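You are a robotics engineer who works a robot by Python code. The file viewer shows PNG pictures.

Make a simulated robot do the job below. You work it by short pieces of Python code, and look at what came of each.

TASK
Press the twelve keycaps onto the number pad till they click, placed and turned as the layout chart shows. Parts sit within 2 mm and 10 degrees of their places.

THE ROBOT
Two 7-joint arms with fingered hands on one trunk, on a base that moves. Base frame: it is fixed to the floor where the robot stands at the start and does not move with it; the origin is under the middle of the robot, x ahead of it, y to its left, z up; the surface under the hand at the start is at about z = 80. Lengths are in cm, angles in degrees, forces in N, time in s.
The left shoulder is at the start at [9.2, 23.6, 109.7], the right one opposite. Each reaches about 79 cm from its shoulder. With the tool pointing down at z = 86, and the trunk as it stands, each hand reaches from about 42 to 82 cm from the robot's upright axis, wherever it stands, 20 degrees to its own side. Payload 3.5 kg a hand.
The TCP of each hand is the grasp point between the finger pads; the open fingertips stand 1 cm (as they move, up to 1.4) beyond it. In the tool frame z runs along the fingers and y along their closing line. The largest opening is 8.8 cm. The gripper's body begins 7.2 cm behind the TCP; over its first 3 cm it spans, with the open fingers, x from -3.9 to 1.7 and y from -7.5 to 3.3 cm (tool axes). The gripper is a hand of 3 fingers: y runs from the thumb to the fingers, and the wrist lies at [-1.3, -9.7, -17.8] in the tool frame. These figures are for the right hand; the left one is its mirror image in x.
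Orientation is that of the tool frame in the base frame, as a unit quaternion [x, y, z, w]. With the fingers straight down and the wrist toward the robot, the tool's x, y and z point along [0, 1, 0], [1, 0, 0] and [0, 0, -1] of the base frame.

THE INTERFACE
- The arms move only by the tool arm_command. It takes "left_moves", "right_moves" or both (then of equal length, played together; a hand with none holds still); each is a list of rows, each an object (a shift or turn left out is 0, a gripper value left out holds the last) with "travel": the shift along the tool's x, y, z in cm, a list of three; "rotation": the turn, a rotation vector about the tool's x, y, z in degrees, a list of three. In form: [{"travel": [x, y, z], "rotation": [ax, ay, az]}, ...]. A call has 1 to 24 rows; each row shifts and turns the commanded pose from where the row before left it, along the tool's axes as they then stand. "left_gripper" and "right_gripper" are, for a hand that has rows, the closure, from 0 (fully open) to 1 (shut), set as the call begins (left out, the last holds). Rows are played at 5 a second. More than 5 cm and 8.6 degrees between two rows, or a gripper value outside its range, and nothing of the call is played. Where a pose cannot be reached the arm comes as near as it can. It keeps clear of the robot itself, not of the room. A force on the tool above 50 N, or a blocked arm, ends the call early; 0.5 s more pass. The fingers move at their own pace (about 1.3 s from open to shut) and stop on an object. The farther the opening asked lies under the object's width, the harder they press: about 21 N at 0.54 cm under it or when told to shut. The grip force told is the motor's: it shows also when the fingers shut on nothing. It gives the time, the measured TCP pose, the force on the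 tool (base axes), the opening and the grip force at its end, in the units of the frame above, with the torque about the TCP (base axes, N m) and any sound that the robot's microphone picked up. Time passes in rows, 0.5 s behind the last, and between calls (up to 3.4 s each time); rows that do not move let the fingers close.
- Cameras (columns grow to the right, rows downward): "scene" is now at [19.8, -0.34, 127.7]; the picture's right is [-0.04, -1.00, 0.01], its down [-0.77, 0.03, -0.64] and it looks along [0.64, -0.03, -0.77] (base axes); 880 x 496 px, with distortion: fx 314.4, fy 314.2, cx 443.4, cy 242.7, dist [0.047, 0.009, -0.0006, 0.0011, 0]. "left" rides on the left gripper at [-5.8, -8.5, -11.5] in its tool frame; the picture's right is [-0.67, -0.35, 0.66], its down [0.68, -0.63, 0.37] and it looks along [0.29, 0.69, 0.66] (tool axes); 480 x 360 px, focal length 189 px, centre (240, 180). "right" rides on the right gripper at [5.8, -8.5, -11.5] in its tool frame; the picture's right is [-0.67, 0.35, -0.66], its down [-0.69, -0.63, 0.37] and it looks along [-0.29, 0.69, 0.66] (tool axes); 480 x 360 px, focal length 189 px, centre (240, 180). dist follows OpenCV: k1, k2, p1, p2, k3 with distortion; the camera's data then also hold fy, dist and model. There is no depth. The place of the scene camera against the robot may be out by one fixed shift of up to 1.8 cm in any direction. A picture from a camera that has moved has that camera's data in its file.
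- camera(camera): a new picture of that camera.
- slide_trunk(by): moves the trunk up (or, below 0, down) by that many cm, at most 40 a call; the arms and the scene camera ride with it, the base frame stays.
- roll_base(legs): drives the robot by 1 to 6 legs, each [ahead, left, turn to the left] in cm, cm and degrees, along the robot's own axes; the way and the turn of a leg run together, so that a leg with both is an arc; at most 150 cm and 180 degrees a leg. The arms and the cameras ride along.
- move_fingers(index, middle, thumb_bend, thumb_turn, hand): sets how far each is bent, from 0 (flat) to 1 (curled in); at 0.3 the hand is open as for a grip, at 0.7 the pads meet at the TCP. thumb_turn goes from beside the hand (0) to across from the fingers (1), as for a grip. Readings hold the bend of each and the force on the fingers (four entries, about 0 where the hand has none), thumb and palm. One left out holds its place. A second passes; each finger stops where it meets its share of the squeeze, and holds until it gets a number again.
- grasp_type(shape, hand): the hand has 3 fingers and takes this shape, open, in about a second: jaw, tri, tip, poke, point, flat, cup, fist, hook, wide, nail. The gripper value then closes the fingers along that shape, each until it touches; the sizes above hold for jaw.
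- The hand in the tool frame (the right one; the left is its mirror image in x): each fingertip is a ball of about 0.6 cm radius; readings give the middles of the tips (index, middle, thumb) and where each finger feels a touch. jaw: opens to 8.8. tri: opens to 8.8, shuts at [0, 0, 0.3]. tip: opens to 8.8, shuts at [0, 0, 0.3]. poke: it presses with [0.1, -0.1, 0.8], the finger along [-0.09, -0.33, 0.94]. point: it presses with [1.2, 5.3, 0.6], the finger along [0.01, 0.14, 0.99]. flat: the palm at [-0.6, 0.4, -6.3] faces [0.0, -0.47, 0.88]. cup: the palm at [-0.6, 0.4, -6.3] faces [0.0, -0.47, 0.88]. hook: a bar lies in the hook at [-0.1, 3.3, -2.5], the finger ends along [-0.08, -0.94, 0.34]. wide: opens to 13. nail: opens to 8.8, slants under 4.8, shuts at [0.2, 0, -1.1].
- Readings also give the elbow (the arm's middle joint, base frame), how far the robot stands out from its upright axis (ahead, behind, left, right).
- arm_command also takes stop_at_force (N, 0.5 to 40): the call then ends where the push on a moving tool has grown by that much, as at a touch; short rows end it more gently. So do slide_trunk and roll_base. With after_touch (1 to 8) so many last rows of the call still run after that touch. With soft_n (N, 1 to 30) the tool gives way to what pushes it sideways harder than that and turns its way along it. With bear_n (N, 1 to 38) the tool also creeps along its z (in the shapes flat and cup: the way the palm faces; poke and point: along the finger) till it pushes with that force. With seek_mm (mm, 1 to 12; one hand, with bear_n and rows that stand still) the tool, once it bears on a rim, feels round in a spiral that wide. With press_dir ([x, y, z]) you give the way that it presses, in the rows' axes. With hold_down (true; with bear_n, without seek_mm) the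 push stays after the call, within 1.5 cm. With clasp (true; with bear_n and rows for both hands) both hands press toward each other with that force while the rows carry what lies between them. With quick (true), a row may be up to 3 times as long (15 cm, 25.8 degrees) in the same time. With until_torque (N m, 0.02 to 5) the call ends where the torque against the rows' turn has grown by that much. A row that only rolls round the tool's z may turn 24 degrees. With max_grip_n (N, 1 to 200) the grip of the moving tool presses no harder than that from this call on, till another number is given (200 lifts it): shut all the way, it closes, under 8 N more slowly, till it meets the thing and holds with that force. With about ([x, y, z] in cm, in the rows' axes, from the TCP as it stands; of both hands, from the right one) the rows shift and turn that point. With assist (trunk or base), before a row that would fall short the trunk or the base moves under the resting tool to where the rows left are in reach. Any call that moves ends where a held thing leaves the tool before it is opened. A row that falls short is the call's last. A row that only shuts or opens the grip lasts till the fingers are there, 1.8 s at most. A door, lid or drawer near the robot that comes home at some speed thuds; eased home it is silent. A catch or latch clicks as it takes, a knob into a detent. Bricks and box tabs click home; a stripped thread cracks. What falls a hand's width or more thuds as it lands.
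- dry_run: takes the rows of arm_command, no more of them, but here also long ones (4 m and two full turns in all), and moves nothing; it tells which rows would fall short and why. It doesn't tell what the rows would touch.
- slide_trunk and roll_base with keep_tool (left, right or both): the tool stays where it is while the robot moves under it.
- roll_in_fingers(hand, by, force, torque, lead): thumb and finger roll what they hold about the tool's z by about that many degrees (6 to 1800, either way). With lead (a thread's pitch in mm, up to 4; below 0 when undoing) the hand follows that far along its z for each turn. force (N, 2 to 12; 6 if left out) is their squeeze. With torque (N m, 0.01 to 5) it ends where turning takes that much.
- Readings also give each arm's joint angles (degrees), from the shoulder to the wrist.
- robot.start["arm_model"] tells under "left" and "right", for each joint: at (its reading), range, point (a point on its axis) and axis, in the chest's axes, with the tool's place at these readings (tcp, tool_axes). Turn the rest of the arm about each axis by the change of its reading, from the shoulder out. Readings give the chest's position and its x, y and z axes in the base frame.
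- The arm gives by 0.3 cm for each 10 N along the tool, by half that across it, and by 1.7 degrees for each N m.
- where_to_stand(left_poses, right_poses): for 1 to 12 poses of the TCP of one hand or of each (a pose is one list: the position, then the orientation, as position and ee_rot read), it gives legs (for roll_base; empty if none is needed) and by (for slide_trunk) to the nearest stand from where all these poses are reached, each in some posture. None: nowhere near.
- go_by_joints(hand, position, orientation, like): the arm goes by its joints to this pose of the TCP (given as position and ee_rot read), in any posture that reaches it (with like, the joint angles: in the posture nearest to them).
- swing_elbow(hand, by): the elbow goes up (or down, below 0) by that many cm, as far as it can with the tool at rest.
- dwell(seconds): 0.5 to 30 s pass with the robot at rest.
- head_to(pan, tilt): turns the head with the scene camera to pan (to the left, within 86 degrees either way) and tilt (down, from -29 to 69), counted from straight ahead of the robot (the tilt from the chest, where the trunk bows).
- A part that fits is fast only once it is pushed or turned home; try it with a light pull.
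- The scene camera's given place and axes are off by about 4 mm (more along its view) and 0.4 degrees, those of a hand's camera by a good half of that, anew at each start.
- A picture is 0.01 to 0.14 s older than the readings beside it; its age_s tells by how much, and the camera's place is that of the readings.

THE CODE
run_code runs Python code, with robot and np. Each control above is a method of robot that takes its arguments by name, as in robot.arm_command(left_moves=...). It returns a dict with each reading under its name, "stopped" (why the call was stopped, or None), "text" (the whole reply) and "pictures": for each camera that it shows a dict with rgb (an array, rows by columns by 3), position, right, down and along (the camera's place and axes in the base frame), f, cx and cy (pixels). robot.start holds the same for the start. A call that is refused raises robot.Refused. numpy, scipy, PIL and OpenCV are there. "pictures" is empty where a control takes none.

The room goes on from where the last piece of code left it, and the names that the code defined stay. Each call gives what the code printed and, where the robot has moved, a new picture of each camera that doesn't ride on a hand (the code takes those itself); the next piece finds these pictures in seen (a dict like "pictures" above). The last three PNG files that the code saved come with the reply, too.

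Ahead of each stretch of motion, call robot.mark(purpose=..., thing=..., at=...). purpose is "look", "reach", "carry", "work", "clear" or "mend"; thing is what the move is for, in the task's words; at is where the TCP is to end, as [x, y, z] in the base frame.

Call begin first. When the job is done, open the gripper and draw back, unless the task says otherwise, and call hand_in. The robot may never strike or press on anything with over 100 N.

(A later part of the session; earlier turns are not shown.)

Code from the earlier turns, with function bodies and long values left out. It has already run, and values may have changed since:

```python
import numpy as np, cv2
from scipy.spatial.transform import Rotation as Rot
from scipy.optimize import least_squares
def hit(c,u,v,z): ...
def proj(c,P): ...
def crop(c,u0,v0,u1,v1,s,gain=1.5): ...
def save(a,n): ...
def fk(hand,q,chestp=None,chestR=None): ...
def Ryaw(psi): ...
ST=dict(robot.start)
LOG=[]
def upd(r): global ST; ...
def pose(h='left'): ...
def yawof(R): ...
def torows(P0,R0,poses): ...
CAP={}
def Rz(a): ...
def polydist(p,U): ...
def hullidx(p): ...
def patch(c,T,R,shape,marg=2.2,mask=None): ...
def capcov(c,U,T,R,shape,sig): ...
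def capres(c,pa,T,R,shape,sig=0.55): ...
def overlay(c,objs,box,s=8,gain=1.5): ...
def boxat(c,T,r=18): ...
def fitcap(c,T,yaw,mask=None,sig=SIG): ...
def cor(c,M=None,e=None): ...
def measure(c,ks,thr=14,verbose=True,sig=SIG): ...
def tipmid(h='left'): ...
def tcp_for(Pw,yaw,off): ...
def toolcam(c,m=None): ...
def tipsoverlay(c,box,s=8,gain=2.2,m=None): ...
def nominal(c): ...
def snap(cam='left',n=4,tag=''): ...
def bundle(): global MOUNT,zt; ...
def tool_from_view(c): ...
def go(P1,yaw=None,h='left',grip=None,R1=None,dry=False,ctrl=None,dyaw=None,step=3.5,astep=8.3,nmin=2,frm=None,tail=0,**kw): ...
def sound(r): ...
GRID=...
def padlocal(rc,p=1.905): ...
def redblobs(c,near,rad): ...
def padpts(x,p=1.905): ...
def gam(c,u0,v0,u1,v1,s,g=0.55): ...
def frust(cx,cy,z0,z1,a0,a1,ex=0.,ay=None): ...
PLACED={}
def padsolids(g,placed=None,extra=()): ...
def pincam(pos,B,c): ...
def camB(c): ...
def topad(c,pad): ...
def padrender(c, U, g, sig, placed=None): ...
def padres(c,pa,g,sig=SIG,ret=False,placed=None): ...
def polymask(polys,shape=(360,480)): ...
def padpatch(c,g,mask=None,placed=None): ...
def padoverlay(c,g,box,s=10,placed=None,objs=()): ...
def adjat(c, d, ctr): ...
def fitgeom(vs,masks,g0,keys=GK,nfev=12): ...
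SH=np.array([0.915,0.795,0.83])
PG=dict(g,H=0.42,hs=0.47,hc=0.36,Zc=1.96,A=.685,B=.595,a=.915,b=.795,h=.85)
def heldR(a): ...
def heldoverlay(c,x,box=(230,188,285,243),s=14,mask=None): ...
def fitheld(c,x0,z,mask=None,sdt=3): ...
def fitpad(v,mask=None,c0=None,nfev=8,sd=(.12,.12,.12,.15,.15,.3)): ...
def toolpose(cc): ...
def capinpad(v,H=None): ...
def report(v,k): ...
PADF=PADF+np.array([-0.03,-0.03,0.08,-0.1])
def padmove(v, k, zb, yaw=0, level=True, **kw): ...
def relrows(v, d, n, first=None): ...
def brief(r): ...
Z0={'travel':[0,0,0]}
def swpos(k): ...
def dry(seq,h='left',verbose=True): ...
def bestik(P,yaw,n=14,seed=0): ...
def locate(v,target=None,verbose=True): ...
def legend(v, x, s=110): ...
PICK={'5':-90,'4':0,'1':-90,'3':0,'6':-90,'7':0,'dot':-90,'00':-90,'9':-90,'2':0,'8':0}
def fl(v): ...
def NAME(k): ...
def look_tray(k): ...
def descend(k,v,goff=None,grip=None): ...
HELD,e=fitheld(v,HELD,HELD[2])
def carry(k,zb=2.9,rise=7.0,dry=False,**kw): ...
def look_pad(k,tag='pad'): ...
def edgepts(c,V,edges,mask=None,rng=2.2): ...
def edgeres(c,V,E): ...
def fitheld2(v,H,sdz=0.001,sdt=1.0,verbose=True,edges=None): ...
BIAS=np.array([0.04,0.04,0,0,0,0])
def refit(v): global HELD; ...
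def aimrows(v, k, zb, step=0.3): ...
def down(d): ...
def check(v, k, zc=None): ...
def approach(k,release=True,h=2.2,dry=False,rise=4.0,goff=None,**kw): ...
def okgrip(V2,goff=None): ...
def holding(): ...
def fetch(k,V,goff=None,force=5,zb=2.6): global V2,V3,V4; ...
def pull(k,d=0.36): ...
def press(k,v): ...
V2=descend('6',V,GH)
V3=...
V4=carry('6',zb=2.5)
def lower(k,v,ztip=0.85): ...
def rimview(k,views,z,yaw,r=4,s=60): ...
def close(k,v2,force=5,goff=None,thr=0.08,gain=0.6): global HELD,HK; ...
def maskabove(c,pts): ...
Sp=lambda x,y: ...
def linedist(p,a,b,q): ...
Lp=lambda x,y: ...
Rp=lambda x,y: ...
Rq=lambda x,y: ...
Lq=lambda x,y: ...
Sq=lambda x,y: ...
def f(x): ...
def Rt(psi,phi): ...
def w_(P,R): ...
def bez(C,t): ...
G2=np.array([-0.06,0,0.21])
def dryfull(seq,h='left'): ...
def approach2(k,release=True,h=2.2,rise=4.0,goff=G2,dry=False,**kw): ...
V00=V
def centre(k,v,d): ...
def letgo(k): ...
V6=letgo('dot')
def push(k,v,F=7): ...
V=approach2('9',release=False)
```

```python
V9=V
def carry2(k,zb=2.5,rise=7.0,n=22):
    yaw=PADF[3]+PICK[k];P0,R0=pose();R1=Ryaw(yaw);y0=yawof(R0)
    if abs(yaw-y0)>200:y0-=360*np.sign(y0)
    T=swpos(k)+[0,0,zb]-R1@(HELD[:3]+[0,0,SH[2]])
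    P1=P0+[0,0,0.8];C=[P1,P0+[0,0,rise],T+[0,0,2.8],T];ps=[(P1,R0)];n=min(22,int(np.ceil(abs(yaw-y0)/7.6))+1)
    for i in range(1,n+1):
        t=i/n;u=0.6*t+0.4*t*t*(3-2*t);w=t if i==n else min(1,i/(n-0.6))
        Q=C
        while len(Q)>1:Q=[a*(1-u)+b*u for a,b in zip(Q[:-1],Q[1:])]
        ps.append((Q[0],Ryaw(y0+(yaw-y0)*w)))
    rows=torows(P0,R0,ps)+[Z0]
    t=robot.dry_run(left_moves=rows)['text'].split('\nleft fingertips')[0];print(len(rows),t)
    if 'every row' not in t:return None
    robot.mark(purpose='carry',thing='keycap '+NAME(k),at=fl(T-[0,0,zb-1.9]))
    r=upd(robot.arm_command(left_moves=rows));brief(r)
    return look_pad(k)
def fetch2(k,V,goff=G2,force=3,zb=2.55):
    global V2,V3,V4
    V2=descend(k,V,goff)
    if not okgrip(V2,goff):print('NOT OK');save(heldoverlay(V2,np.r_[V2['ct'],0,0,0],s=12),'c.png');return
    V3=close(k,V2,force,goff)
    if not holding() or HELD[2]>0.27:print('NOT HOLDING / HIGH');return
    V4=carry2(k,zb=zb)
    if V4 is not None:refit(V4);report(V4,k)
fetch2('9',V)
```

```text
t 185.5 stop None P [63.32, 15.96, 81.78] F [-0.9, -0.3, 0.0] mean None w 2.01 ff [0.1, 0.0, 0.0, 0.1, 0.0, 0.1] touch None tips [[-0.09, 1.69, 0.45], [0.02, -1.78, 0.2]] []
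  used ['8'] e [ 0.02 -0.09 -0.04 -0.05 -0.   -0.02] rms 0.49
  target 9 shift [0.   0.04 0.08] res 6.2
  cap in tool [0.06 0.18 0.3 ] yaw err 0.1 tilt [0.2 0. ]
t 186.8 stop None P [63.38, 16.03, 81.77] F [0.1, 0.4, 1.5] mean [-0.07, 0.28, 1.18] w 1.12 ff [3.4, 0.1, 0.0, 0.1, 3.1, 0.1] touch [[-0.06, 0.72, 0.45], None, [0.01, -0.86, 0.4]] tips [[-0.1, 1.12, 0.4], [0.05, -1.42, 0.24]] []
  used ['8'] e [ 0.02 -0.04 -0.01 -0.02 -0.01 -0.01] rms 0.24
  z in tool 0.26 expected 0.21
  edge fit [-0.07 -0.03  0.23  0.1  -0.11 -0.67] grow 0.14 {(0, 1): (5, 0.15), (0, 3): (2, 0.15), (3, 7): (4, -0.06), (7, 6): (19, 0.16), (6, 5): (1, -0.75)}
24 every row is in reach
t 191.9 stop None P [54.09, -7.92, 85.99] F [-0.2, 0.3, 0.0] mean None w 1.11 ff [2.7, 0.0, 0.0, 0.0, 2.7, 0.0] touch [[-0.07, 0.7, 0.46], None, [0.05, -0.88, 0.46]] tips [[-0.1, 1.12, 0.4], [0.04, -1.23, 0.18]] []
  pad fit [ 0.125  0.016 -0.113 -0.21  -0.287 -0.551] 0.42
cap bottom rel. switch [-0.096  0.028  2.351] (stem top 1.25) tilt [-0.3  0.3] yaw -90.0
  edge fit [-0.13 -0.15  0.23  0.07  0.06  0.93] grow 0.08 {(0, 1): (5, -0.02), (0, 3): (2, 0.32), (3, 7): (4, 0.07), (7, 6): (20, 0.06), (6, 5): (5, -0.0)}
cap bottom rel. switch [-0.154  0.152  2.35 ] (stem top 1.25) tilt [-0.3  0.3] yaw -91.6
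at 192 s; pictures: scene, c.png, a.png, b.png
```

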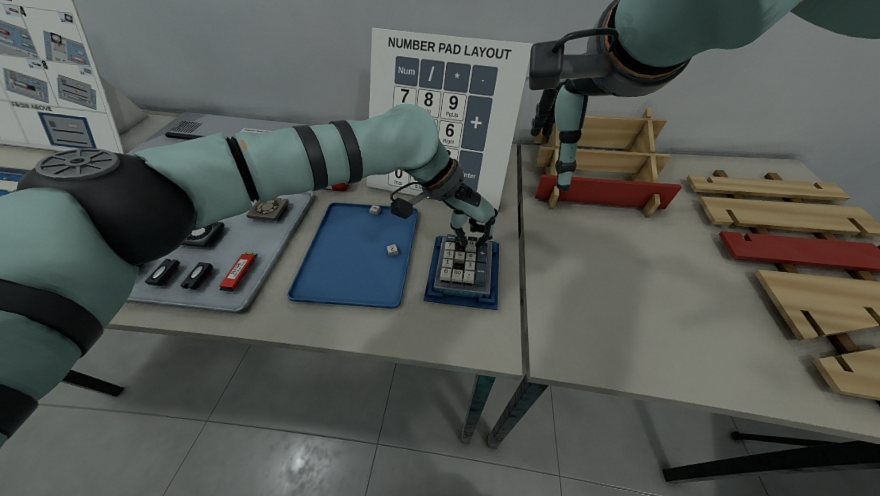

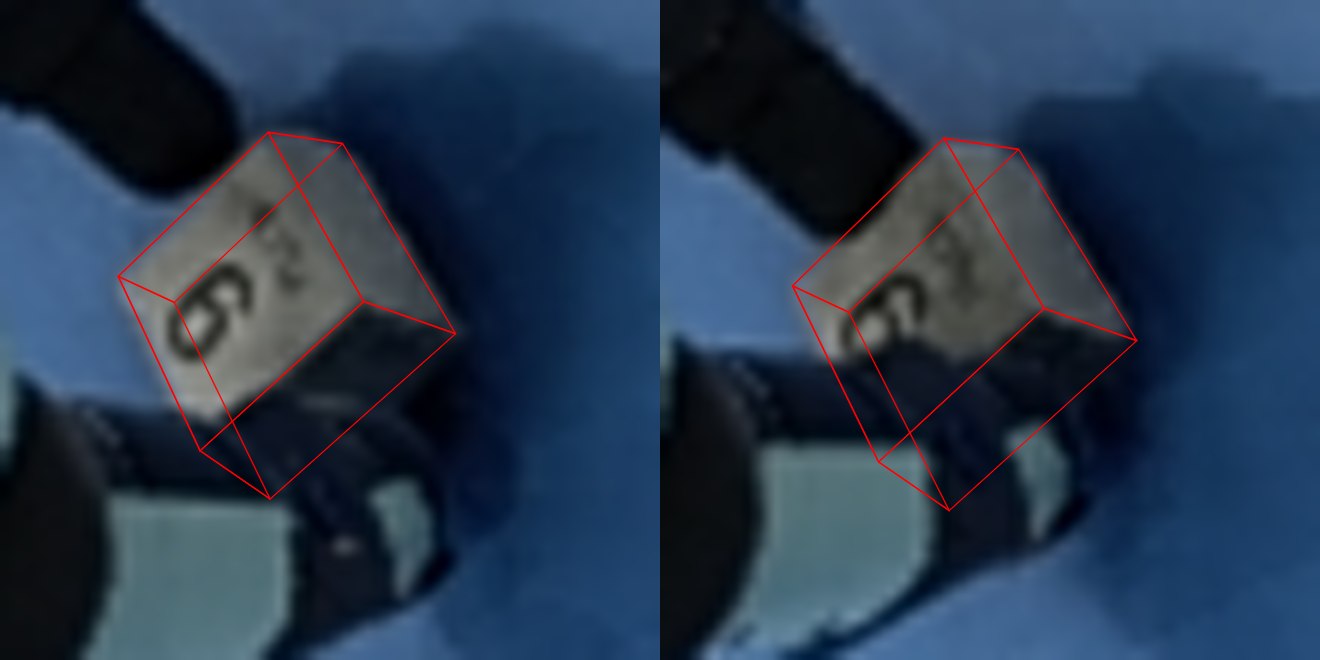

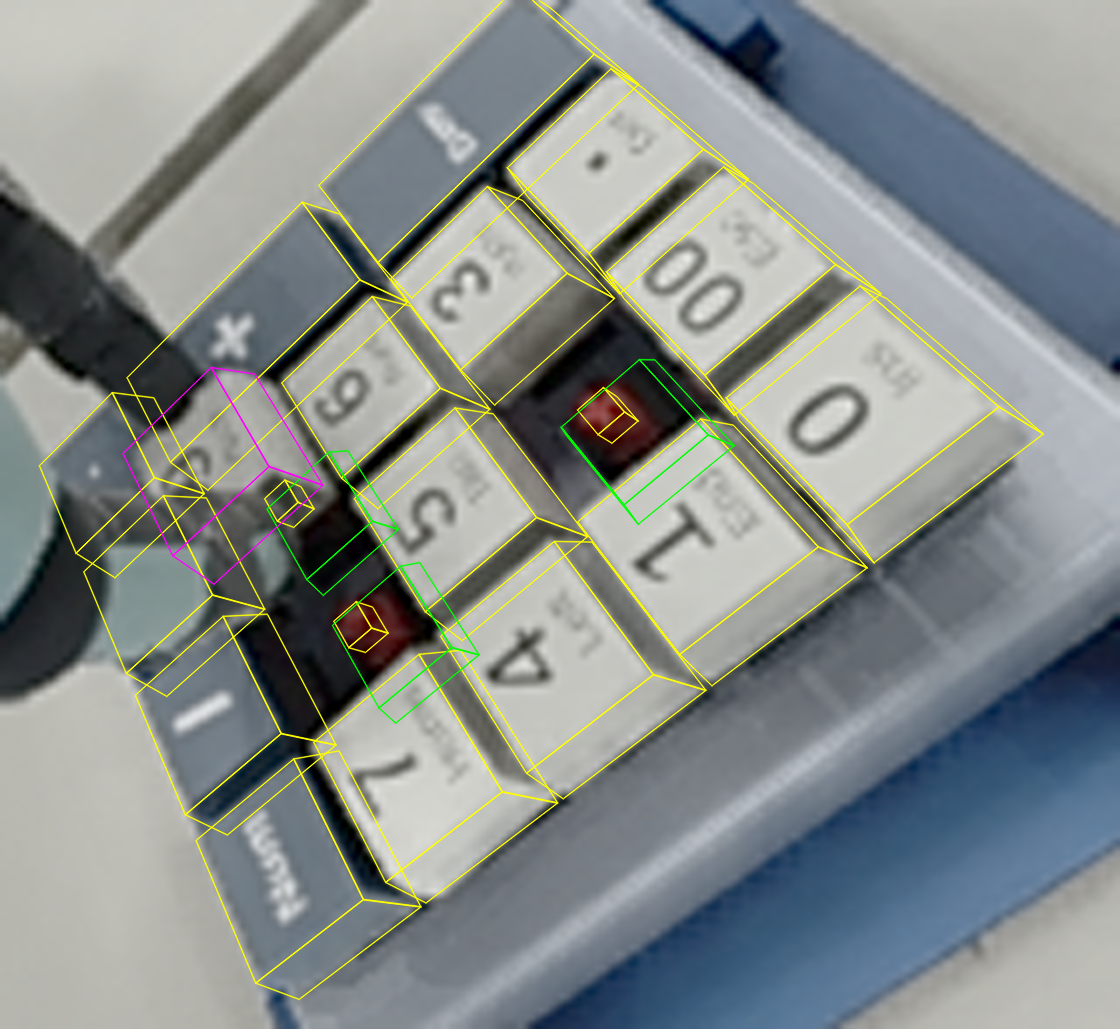

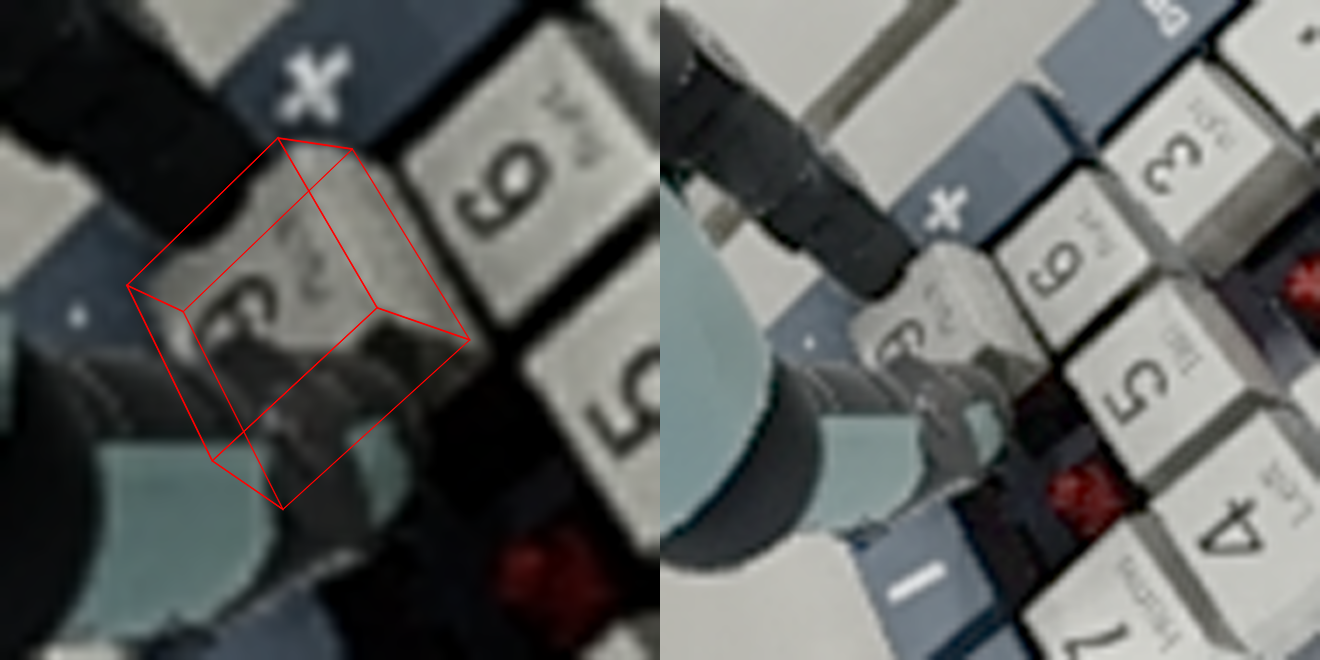

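```python
H=HELD.copy();H[2]=0.31;HELD=fitheld2(V4,H)+BIAS;HELD[3:5]=0;print(HELD);report(V4,'9')
V5=lower('9',V4,0.93)
```

```text
edge fit [-0.09 -0.09  0.31 -0.    0.05  0.98] grow 0.13 {(0, 1): (5, 0.07), (0, 3): (2, 0.4), (3, 7): (4, 0.14), (7, 6): (20, 0.12), (6, 5): (5, 0.05)}
[-0.0502724  -0.05492992  0.30999839  0.          0.          0.97980883]
cap bottom rel. switch [-0.118  0.093  2.265] (stem top 1.25) tilt [-0.3  0.3] yaw -91.6
  move [ 0.12 -0.1  -0.52] [0.3 0.3 1.6]
t 193.0 stop None P [54.34, -8.04, 85.42] F [-0.2, -0.5, 0.6] mean [-0.09, 0.13, 0.2] w 1.11 ff [2.7, 0.0, 0.0, 0.0, 2.7, 0.0] touch [[-0.1, 0.75, 0.34], None, [-0.01, -0.89, 0.36]] tips [[-0.1, 1.12, 0.4], [0.04, -1.23, 0.18]] []
  pad fit [ 0.14  0.02 -0.05 -0.22 -0.23 -0.36] 0.42
cap bottom rel. switch [0.086 0.024 1.805] (stem top 1.25) tilt [-0.  -0.1] yaw -90.0
  edge fit [-0.09 -0.08  0.31  0.1   0.    1.38] grow 0.16 {(0, 1): (5, 0.16), (0, 3): (2, 0.34), (3, 7): (4, 0.04), (7, 6): (20, 0.17), (6, 5): (5, 0.04)}
  by edges [0.09 0.01 1.8 ]
at 193 s; pictures: scene, b.png
```

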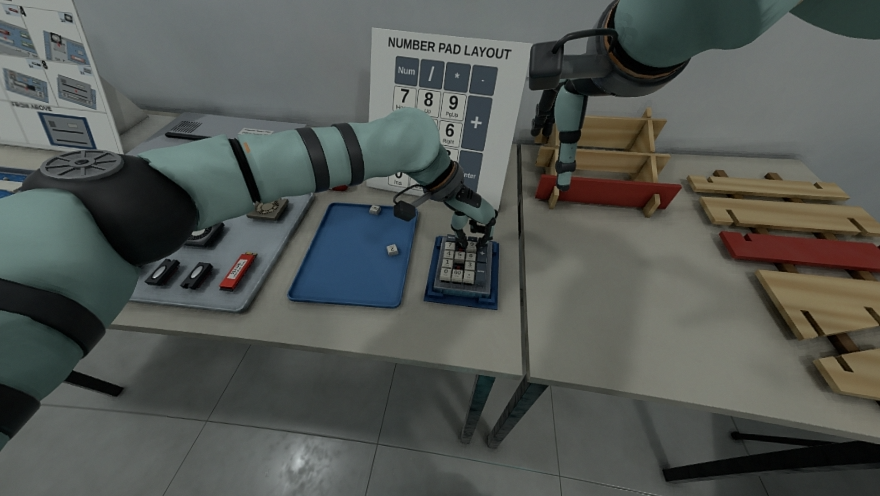

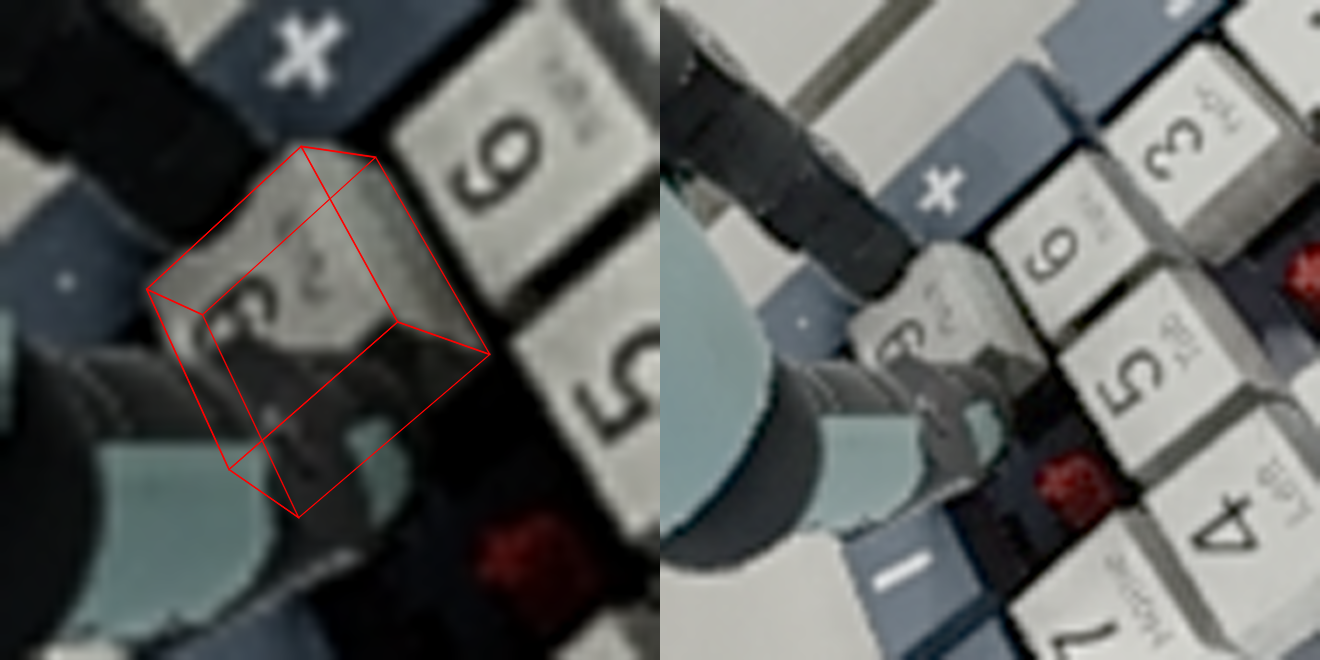

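```python
V5=centre('9',V5,[-0.07,-0.02,-0.11])
```

```text
t 194.0 stop stopped in row 2 (left hand): the force on the tool changed by as much as was asked; the commanded pose now lies on the row's line, as far along as the tool got P [54.21, -8.14, 85.46] F [0.2, -0.6, 0.4] mean None w 1.14 ff [2.8, 0.0, 0.0, 0.0, 2.9, 0.0] touch [[-0.16, 0.68, 0.34], None, [0.04, -0.91, 0.41]] tips [[-0.1, 1.12, 0.4], [0.04, -1.23, 0.18]] []
cap bottom rel. switch [ 0.119 -0.035  1.784] (stem top 1.25) tilt [ 0.  -0.2] yaw -90.1
  edge fit [-0.09 -0.09  0.31  0.13 -0.02  1.48] grow 0.16 {(0, 1): (5, 0.18), (0, 3): (2, 0.33), (3, 7): (4, 0.05), (7, 6): (20, 0.17), (6, 5): (5, -0.01)}
  by edges [ 0.12 -0.04  1.78]
at 194 s; pictures: scene, b.png
```

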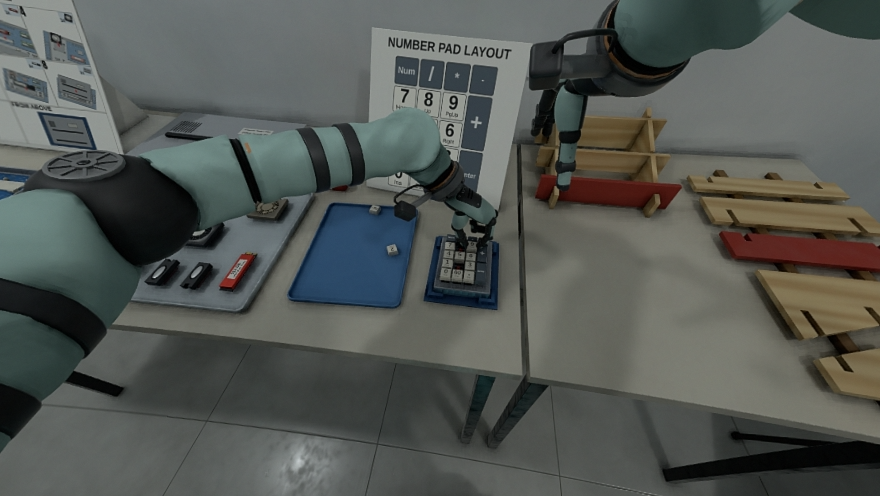

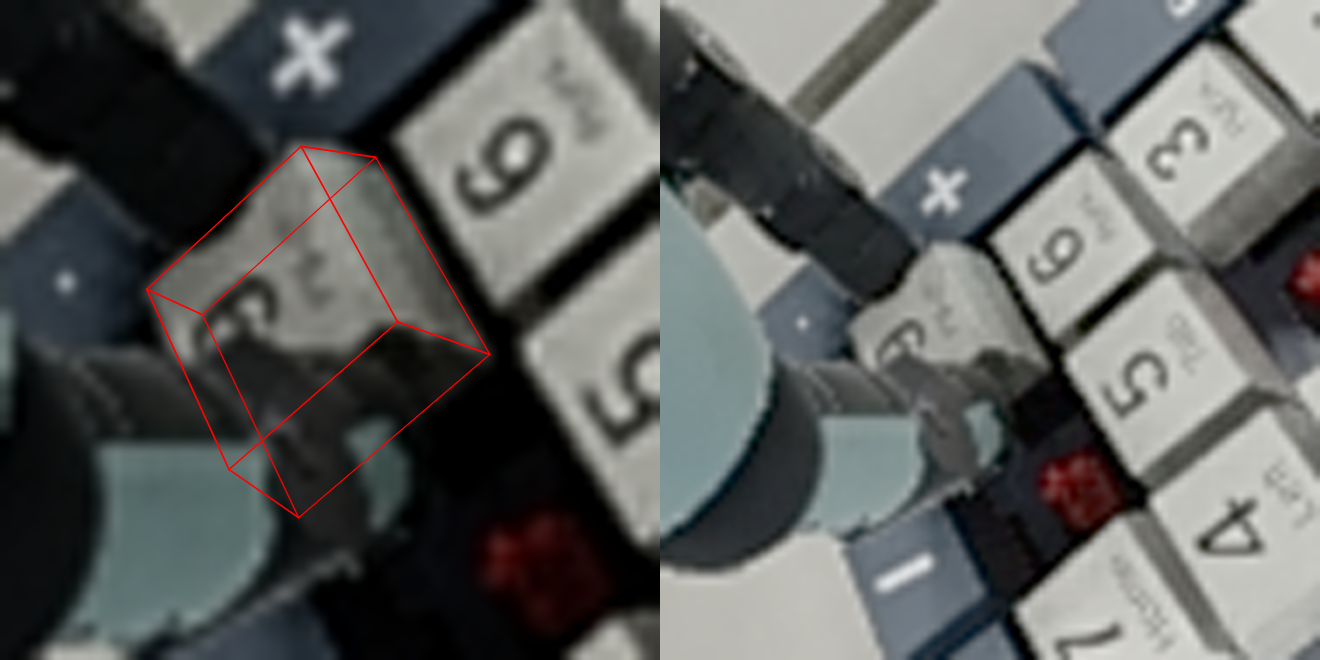

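```python
V5=centre('9',V5,[-0.11,0.02,0.04])
```

```text
t 194.8 stop None P [54.19, -8.07, 85.39] F [-0.1, -0.3, 1.3] mean [-0.2, -0.2, 0.84] w 1.14 ff [4.1, 0.1, 0.0, 0.1, 2.8, 0.1] touch [[-0.14, 0.91, 0.62], None, [0.04, -0.89, 0.45]] tips [[-0.1, 1.12, 0.4], [0.04, -1.23, 0.18]] []
cap bottom rel. switch [ 0.04  -0.036  1.771] (stem top 1.25) tilt [-0.1 -0.1] yaw -90.1
  edge fit [-0.08 -0.08  0.31  0.06  0.05  1.46] grow 0.08 {(0, 1): (5, 0.04), (0, 3): (2, 0.16), (3, 7): (4, 0.09), (7, 6): (20, 0.07), (6, 5): (5, 0.08)}
  by edges [ 0.05 -0.05  1.77]
at 195 s; pictures: scene, b.png
```

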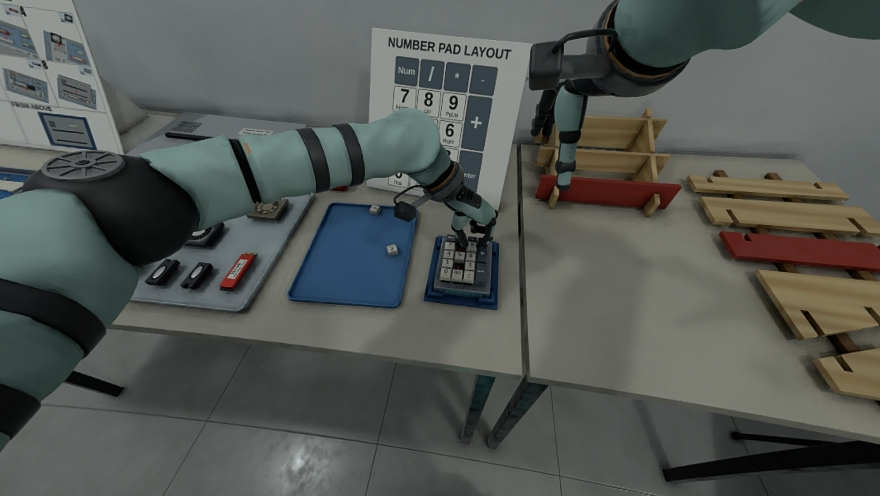

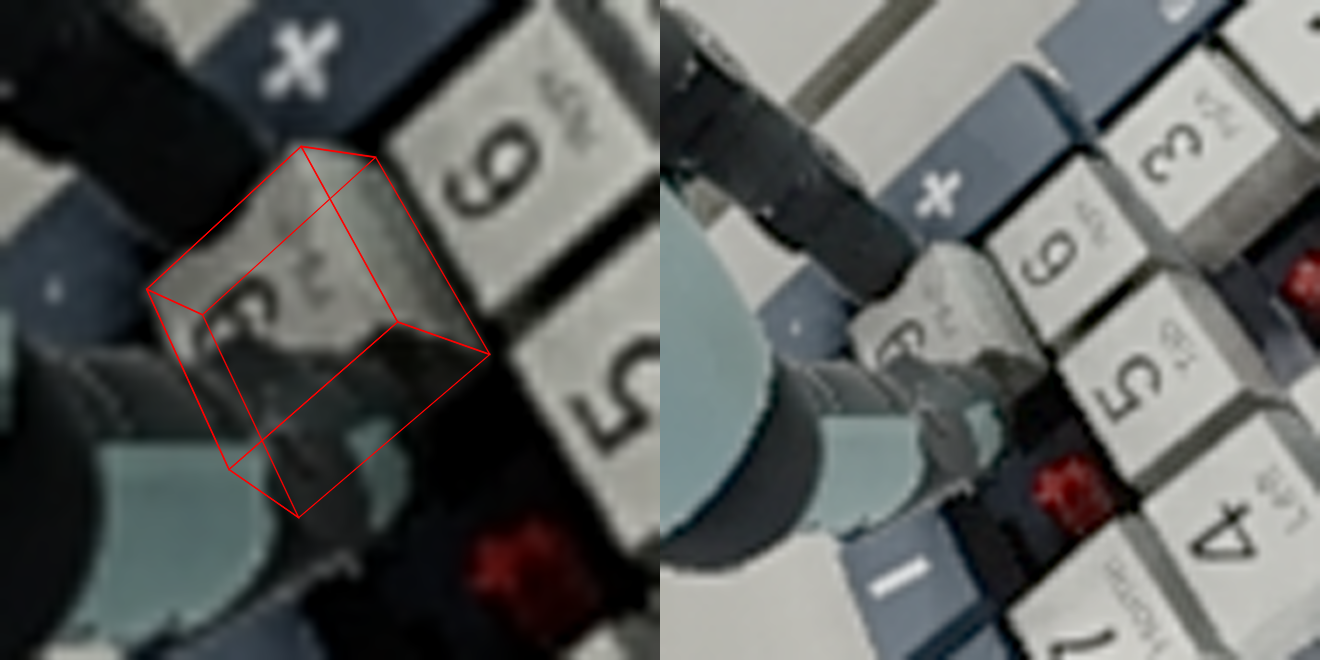

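```python
def letgo(k):
    r=upd(robot.arm_command(left_moves=[down(-0.08),down(-0.2),down(-0.3),Z0],left_gripper=0.76));brief(r)
    v=snap(tag='drop'+k,n=8);cc,d,e=fitpad(v);P,R=toolpose(cc);print('tool rel. switch',(P-padlocal(GRID[k])).round(2))
    check(v,k,2.06);return v
V6=letgo('9')
```

```text
t 196.6 stop None P [54.2, -8.14, 86.07] F [-0.8, -0.6, -0.7] mean None w 1.9 ff [0.0, 0.1, 0.0, 0.0, 0.0, 0.1] touch None tips [[0.04, 1.7, 0.46], [-0.06, -1.74, 0.33]] []
tool rel. switch [-0.   -0.05  3.52]
  edge fit [-0.08 -0.05  1.46 -0.01 -0.19  1.02] grow 0.28 {(0, 1): (4, 0.55), (0, 3): (2, 0.55), (3, 7): (2, -0.03), (7, 6): (14, 0.22), (6, 5): (2, 0.25)}
  seated? cap top vs its place [-0.04 -0.03 -0.  ] z in tool 1.46
at 197 s; pictures: scene, b.png
```

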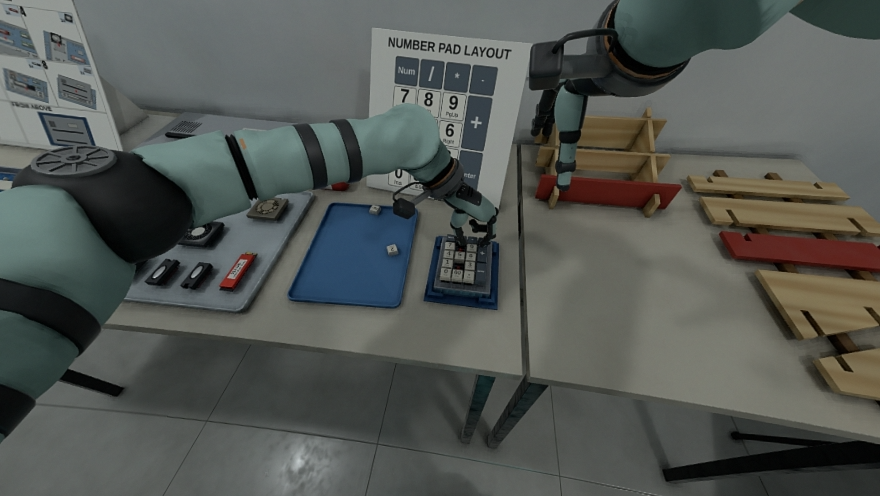

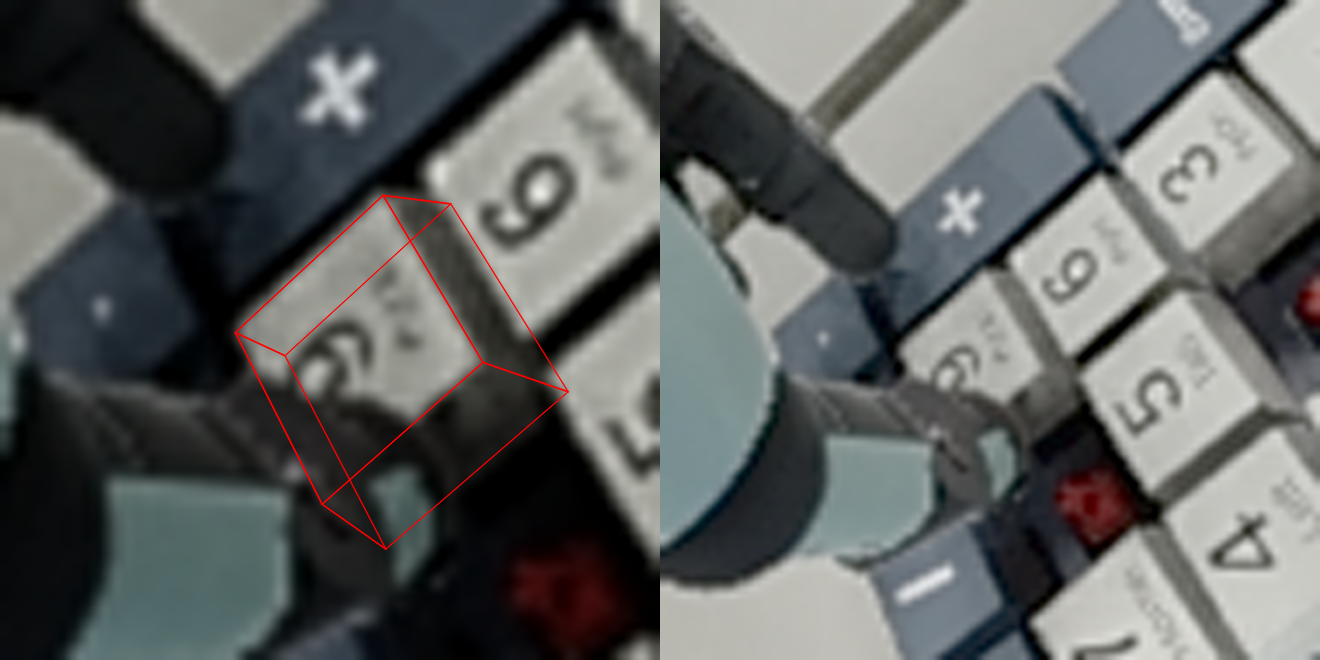

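```python
V7=push('9',V6)
```

```text
t 199.6 stop None P [54.03, -8.23, 85.42] F [-0.9, 0.2, 6.1] mean [0.59, -0.15, 6.28] w 0.02 ff [0.1, 0.0, 0.0, 0.1, 0.0, 0.0] touch None tips [[-0.11, 0.18, 0.26], [0.1, -0.54, 0.26]] ['heard: snap']
tool rel. switch [-0.03 -0.15  2.81]
  edge fit [-0.06 -0.17  0.86 -0.02 -0.07 -0.05] grow 0.09 {(0, 1): (4, -0.7), (0, 3): (2, 0.4), (3, 7): (2, -0.02), (7, 6): (10, 0.03), (6, 5): (2, 0.31)}
  seated? cap top vs its place [-0.05 -0.01 -0.  ] z in tool 0.86
at 200 s; pictures: scene, b.png
```

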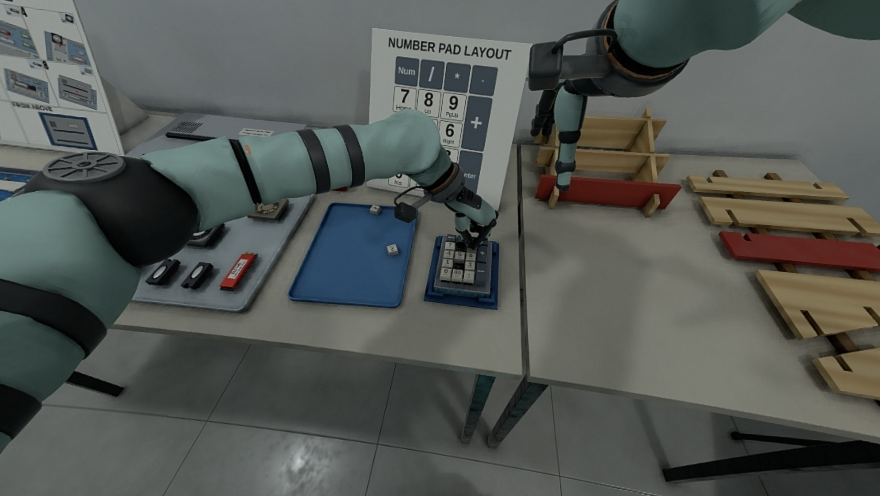

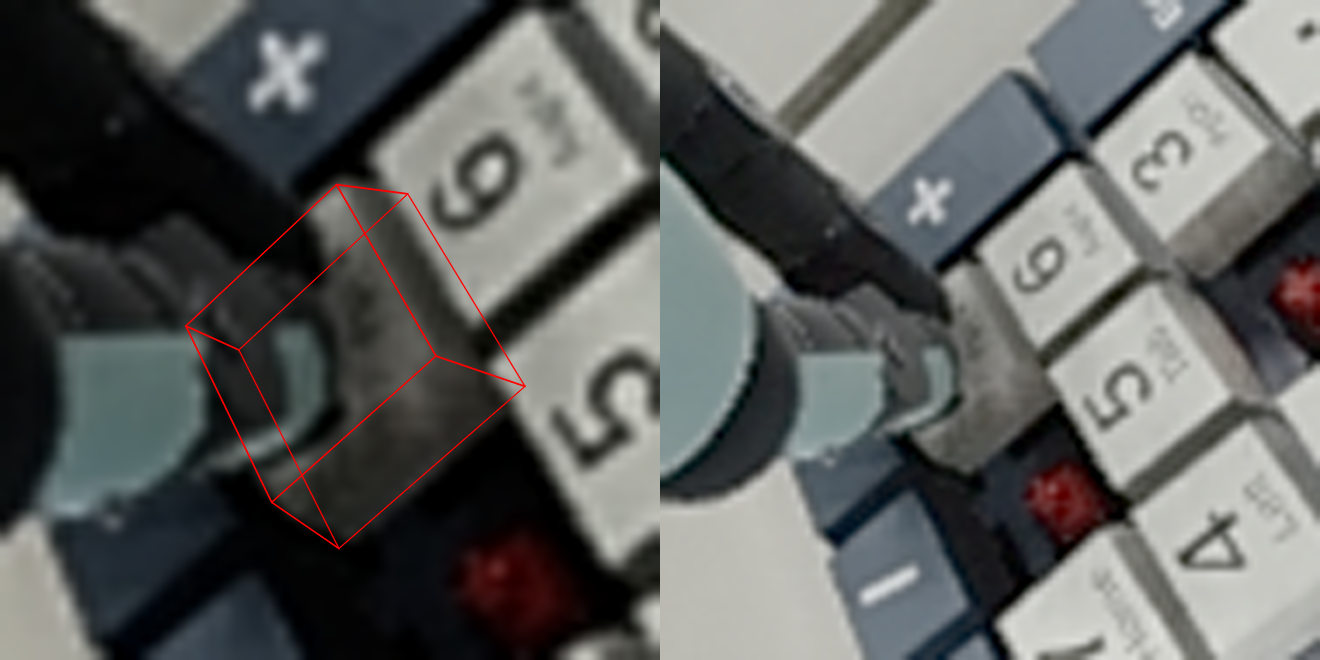

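```python
PLACED['9']=1
save(rimview('8',[V00,V9],80.44+0.7,-111,r=4,s=70),'a.png')
s=snap('scene',n=4);sc=cor(s)
save(crop(s,330,10,560,240,4,1.2),'b.png')
def q_(y):return fl(Rot.from_matrix(Ryaw(y)).as_quat())
poses=[fl(CAP['8']+[0,0,.2])+q_(-111),fl(CAP['8']+[0,0,3])+q_(-111),fl(CAP['2']+[0,0,.2])+q_(-163),fl(swpos('8')+[0,0,2.9])+q_(-10),fl(swpos('2')+[0,0,2.9])+q_(-10)]
print(robot.where_to_stand(left_poses=poses)['text'])
print({k:v for k,v in ST.items() if 'stand' in k or 'base' in k or 'chest' in k})
```

```text
legs: [[7.5, 0.0, 0.0], [0.0, 0.0, -15.0]]
by: -10.0
{'stands out': [62.7, 23.0, 31.3, 49.1], 'chest position': [3.61, -0.12, 109.34], 'chest axes': [[0.9777, 0.0001, -0.2099], [0.0, 1.0, 0.0006], [0.2099, -0.0006, 0.9777]]}
at 200 s; pictures: scene, a.png, b.png
```

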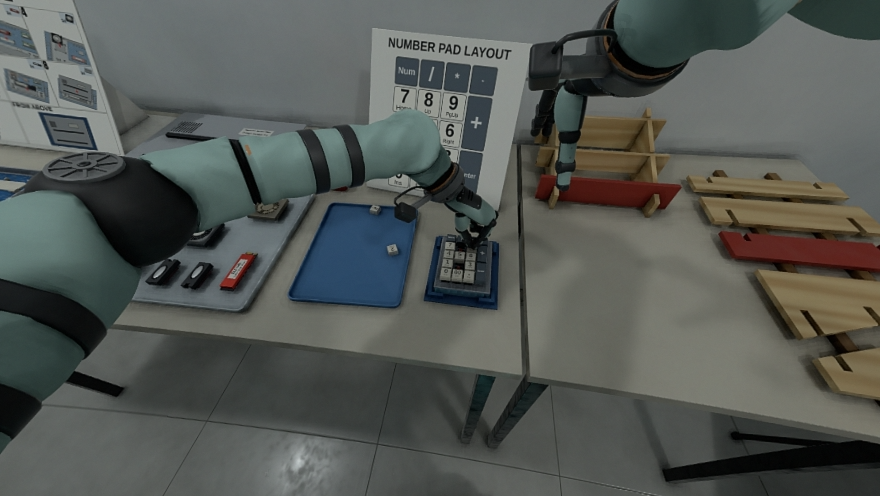

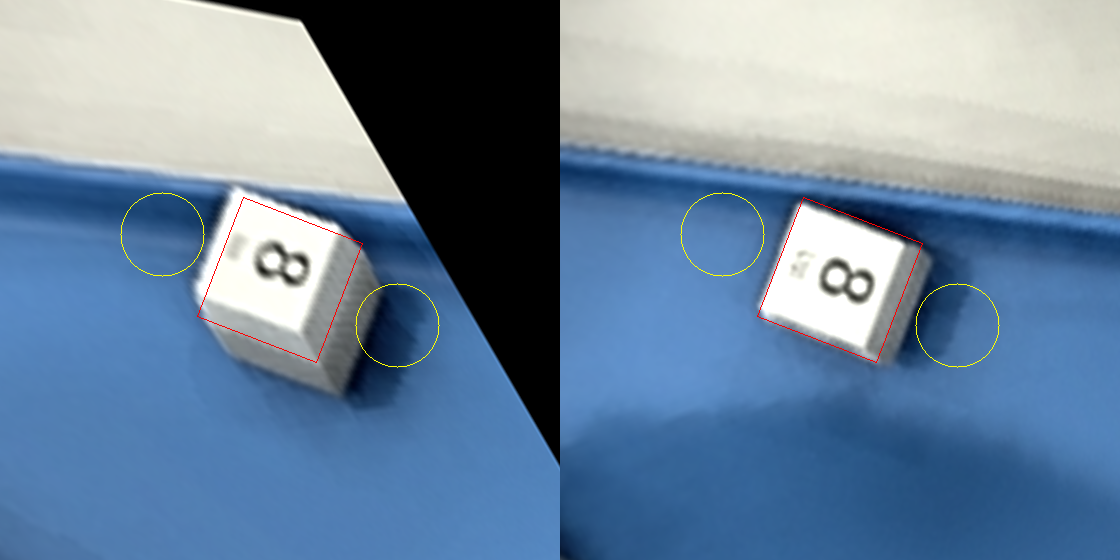

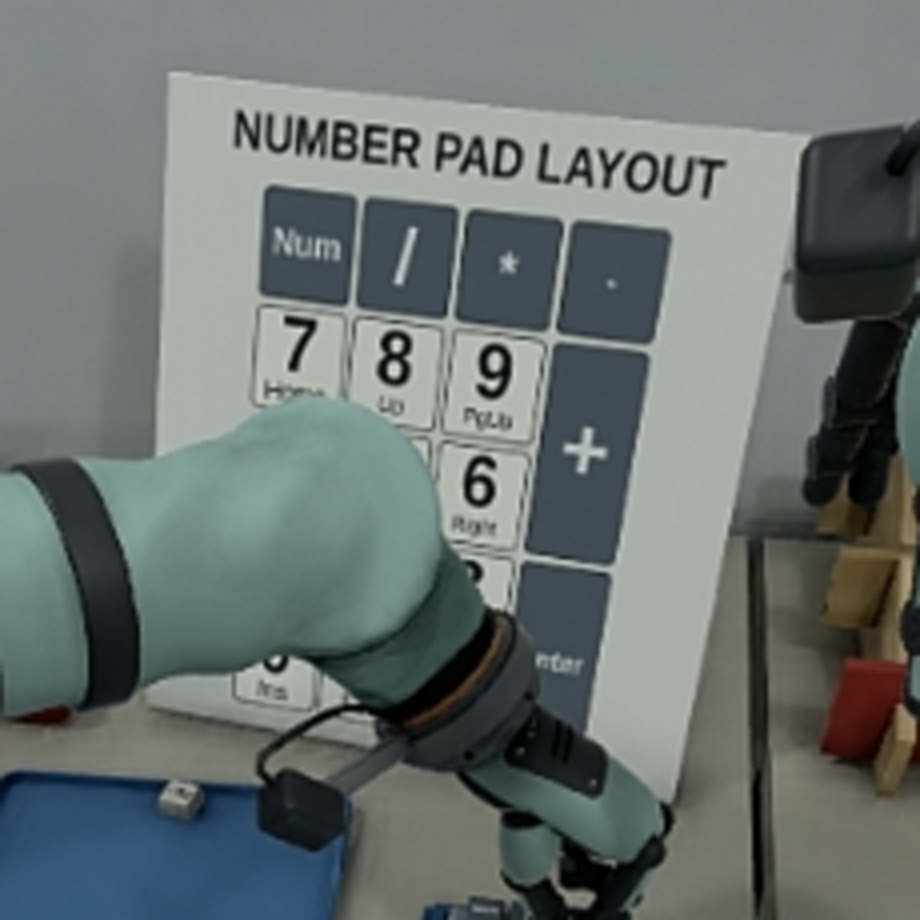

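```python
BL=hit(sc,366.5,187,80.2);BR=hit(sc,499,210,80.2);print('chart bottom',BL.round(1),BR.round(1))
# top corners: same width, edges square to the bottom edge
def chart(p):
    e=(BR-BL)/np.linalg.norm(BR-BL);nrm=np.cross([0,0,1],e);u=np.cos(p[0])*np.array([0,0,1])+np.sin(p[0])*nrm
    return BL+p[1]*u,BR+p[1]*u
so=least_squares(lambda p:(proj(sc,np.array(chart(p)))-[[372,28],[532,43.5]]).ravel(),[0.3,30]);print(np.degrees(so.x[0]),so.x[1],np.round(chart(so.x),1),so.fun.round(1))
print('table front',hit(sc,200,328,80.2).round(1),hit(sc,520,373,80.2).round(1),hit(sc,800,425,80.2).round(1))
print('legs',hit(sc,468,443,0).round(0),hit(sc,493,446,0).round(0),hit(sc,120,392,0).round(0),hit(sc,668,475,0).round(0))
q0=np.array(ST['left_joint angles'])
for sh in ([8,0],[10,0],[10,-3],[12,0]):
    print('shift',sh)
    for nm,P,y in [('8',CAP['8']+[0,0,.2],-111),('2',CAP['2']+[0,0,.2],-163),('pad8',swpos('8')+[0,0,2.9],-10),('pad2',swpos('2')+[0,0,2.9],-10)]:
        e,m,j,q,el=bestik(P-np.r_[sh,0],y);pts=fk('left',q)[2]
        print('  ',nm,y,'err %.2f margin %.0f j%d'%(e,m,j),q.round(0),'elbow',(el+np.r_[sh,0]).round(0),'wrist',(pts[5]+np.r_[sh,0]).round(0))
print(robot.start['text'][:1500])
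```

```text
chart bottom [76.3 13.5 80.2] [ 67.8 -15.5  80.2]
30.618099868896657 30.305567892744232 [[ 91.1   9.2 106.3]
 [ 82.7 -19.8 106.3]] [-0.   0.2  0.6 -0. ]
table front [43.3 35.  80.2] [ 34.3 -13.3  80.2] [ 27.8 -46.6  80.2]
legs [ 37. -11.   0.] [ 36. -20.   0.] [ 60. 113.   0.] [ 28. -74.   0.]
shift [8, 0]
   8 -111 err 0.01 margin 34 j5 [  77.   28.  -43.   44.  130. -108.  -52.] elbow [ 46.  29. 100.] wrist [73. 19. 99.]
   2 -163 err 0.00 margin 13 j5 [  77.   26.  -54.   63.  151. -137.  -58.] elbow [45. 27. 99.] wrist [67.  8. 99.]
   pad8 -10 err 0.00 margin 36 j4 [  91.   27.  -79.  108.   76. -104.  125.] elbow [ 47.  25. 106.] wrist [ 45.  -3. 103.]
   pad2 -10 err 0.00 margin 29 j4 [  84.   26.  -74.  115.   78. -118.  132.] elbow [ 46.  26. 102.] wrist [ 42.  -3. 103.]
shift [10, 0]
   8 -111 err 0.00 margin 30 j5 [  75.   34.  -50.   55.  134. -102.  -50.] elbow [ 47.  32. 100.] wrist [73. 19. 99.]
   2 -163 err 0.00 margin 14 j5 [  75.   29.  -55.   71.  150. -133.  -57.] elbow [47. 29. 99.] wrist [67.  8. 99.]
   pad8 -10 err 0.00 margin 33 j4 [  87.   26.  -75.  111.   77. -112.  128.] elbow [ 49.  25. 103.] wrist [ 45.  -3. 103.]
   pad2 -10 err 0.00 margin 25 j4 [  84.   25.  -74.  119.   80. -122.  138.] elbow [ 48.  25. 102.] wrist [ 42.  -3. 103.]
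shift [10, -3]
   8 -111 err 0.00 margin 28 j5 [  74.   38.  -50.   56.  136. -103.  -52.] elbow [ 46.  30. 101.] wrist [73. 19. 99.]
   2 -163 err 0.00 margin 12 j5 [  75.   34.  -57.   74.  152. -131.  -59.] elbow [ 47.  28. 100.] wrist [67.  8. 99.]
   pad8 -10 err 0.00 margin 28 j4 [  81.   30.  -70.  116.   76. -116.  126.] elbow [ 48.  25. 101.] wrist [ 45.  -3. 103.]
   pad2 -10 err 0.00 margin 20 j4 [  80.   30.  -72.  124.   80. -124.  136.] elbow [ 48.  25. 101.] wrist [ 42.  -3. 103.]
shift [12, 0]
   8 -111 err 0.00 margin 31 j5 [ 73.  38. -51.  65. 133. -99. -47.] elbow [ 48.  34. 100.] wrist [73. 19. 99.]
   2 -163 err 0.00 margin 15 j5 [  74.   31.  -57.   78.  149. -128.  -56.] elbow [49. 30. 99.] wrist [67.  8. 99.]
   pad8 -10 err 0.00 margin 29 j4 [  85.   24.  -74.  115.   78. -118.  133.] elbow [ 51.  25. 102.] wrist [ 45.  -3. 103.]
   pad2 -10 err 0.00 margin 22 j4 [  85.   24.  -76.  122.   83. -126.  143.] elbow [ 50.  25. 102.] wrist [ 42.  -3. 103.]
t: 0.0
left_position: [46.83, 30.91, 108.84]
left_ee_rot: [0.707, 0.707, -0.001, 0.001]
left_ft_force: [-0.3, -0.3, 1.2]
left_torque: [-0.02, -0.03, 0.01]
left_grip_width: 8.79
left_grip_force: 0.1
left_shape: jaw
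left_bend: [0.3, 0.3, 0.3, 0.97]
left_finger forces: [0.1, 0.0, 0.0, 0.1, 0.0, 0.0]
left_fingertips: [[-0.52, 4.91, 0.24], [0.92, 5.0, 0.28], [0.0, -4.9, 0.09]]
left_joint angles: [71.1, 96.4, -26.8, 121.9, 118.9, -101.3, 80.4]
left_elbow: [18.8, 51.82, 116.85]
right_position: [49.37, -14.48, 106.66]
right_ee_rot: [0.707, 0.707, 0.0, 0.0]
right_ft_force: [0.8, -0.3, 0.1]
right_torque: [-0.01, 0.0, 0.0]
right_grip_width: 8.76
right_grip_force: 0.0
right_shape: jaw
right_bend: [0.3, 0.3, 0.3, 0.97]
right_finger forces: [0.0, 0.0, 0.0, 0.1, 0.0, 0.0]
right_fingertips: [[0.43, 4.88, 0.16], [-0.93, 4.94, 0.34], [-0.01, -4.99, 0.08]]
right_joint angles: [111.6, 71.8, -70.3, 121.7, -132.8, 102.3, -135.1]
right_elbow: [30.07, -42.87, 121.48]
trunk travel left (down, up): [-17.5, 28.0]
robot x, y, heading: [-0.16, 0.38, -0.2]
stands out: [55.7, 23.0, 58.4, 49.0]
chest position: [3.47, 0.07, 109.45]
chest axes: [[0.9781, -0.0001, -0.2081], [0.0, 1.0, -0.0006], [0.2081, 0.0005, 0.9781]]
head pan, tilt: [-2.4, 38.4]
at 200 s; pictures: none, as the robot has not moved
```

```python
save(gam(s,300,320,720,496,3,0.7),'a.png')
for z in (0,25,40,78):print(z,[hit(sc,u,495,z).round(1).tolist() for u in (300,440,600)])
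print({k:v for k,v in ST.items() if 'robot' in k})
print([ (l['t'],l['stands out']) for l in LOG[::12] if 'stands out' in l])
```

```text
0 [[26.5, 41.8, 0.0], [24.2, -1.2, 0.0], [23.1, -50.5, 0.0]]
25 [[25.2, 33.3, 25.0], [23.4, -1.3, 25.0], [22.4, -40.9, 25.0]]
40 [[24.4, 28.2, 40.0], [22.9, -1.3, 40.0], [22.1, -35.1, 40.0]]
78 [[22.4, 15.3, 78.0], [21.5, -1.4, 78.0], [21.1, -20.5, 78.0]]
{'robot x, y, heading': [-0.16, 0.38, -0.2]}
[(0.9, [55.7, 23.0, 58.4, 49.0]), (20.0, [55.7, 23.0, 33.7, 49.1]), (50.4, [69.4, 23.0, 37.2, 49.1]), (79.7, [55.7, 23.0, 31.5, 49.1]), (105.2, [65.1, 23.0, 47.6, 49.0]), (133.9, [61.2, 23.0, 45.4, 49.1]), (164.4, [63.9, 23.0, 39.7, 49.1]), (193.0, [62.9, 23.0, 31.3, 49.1])]
at 200 s; pictures: a.png
```

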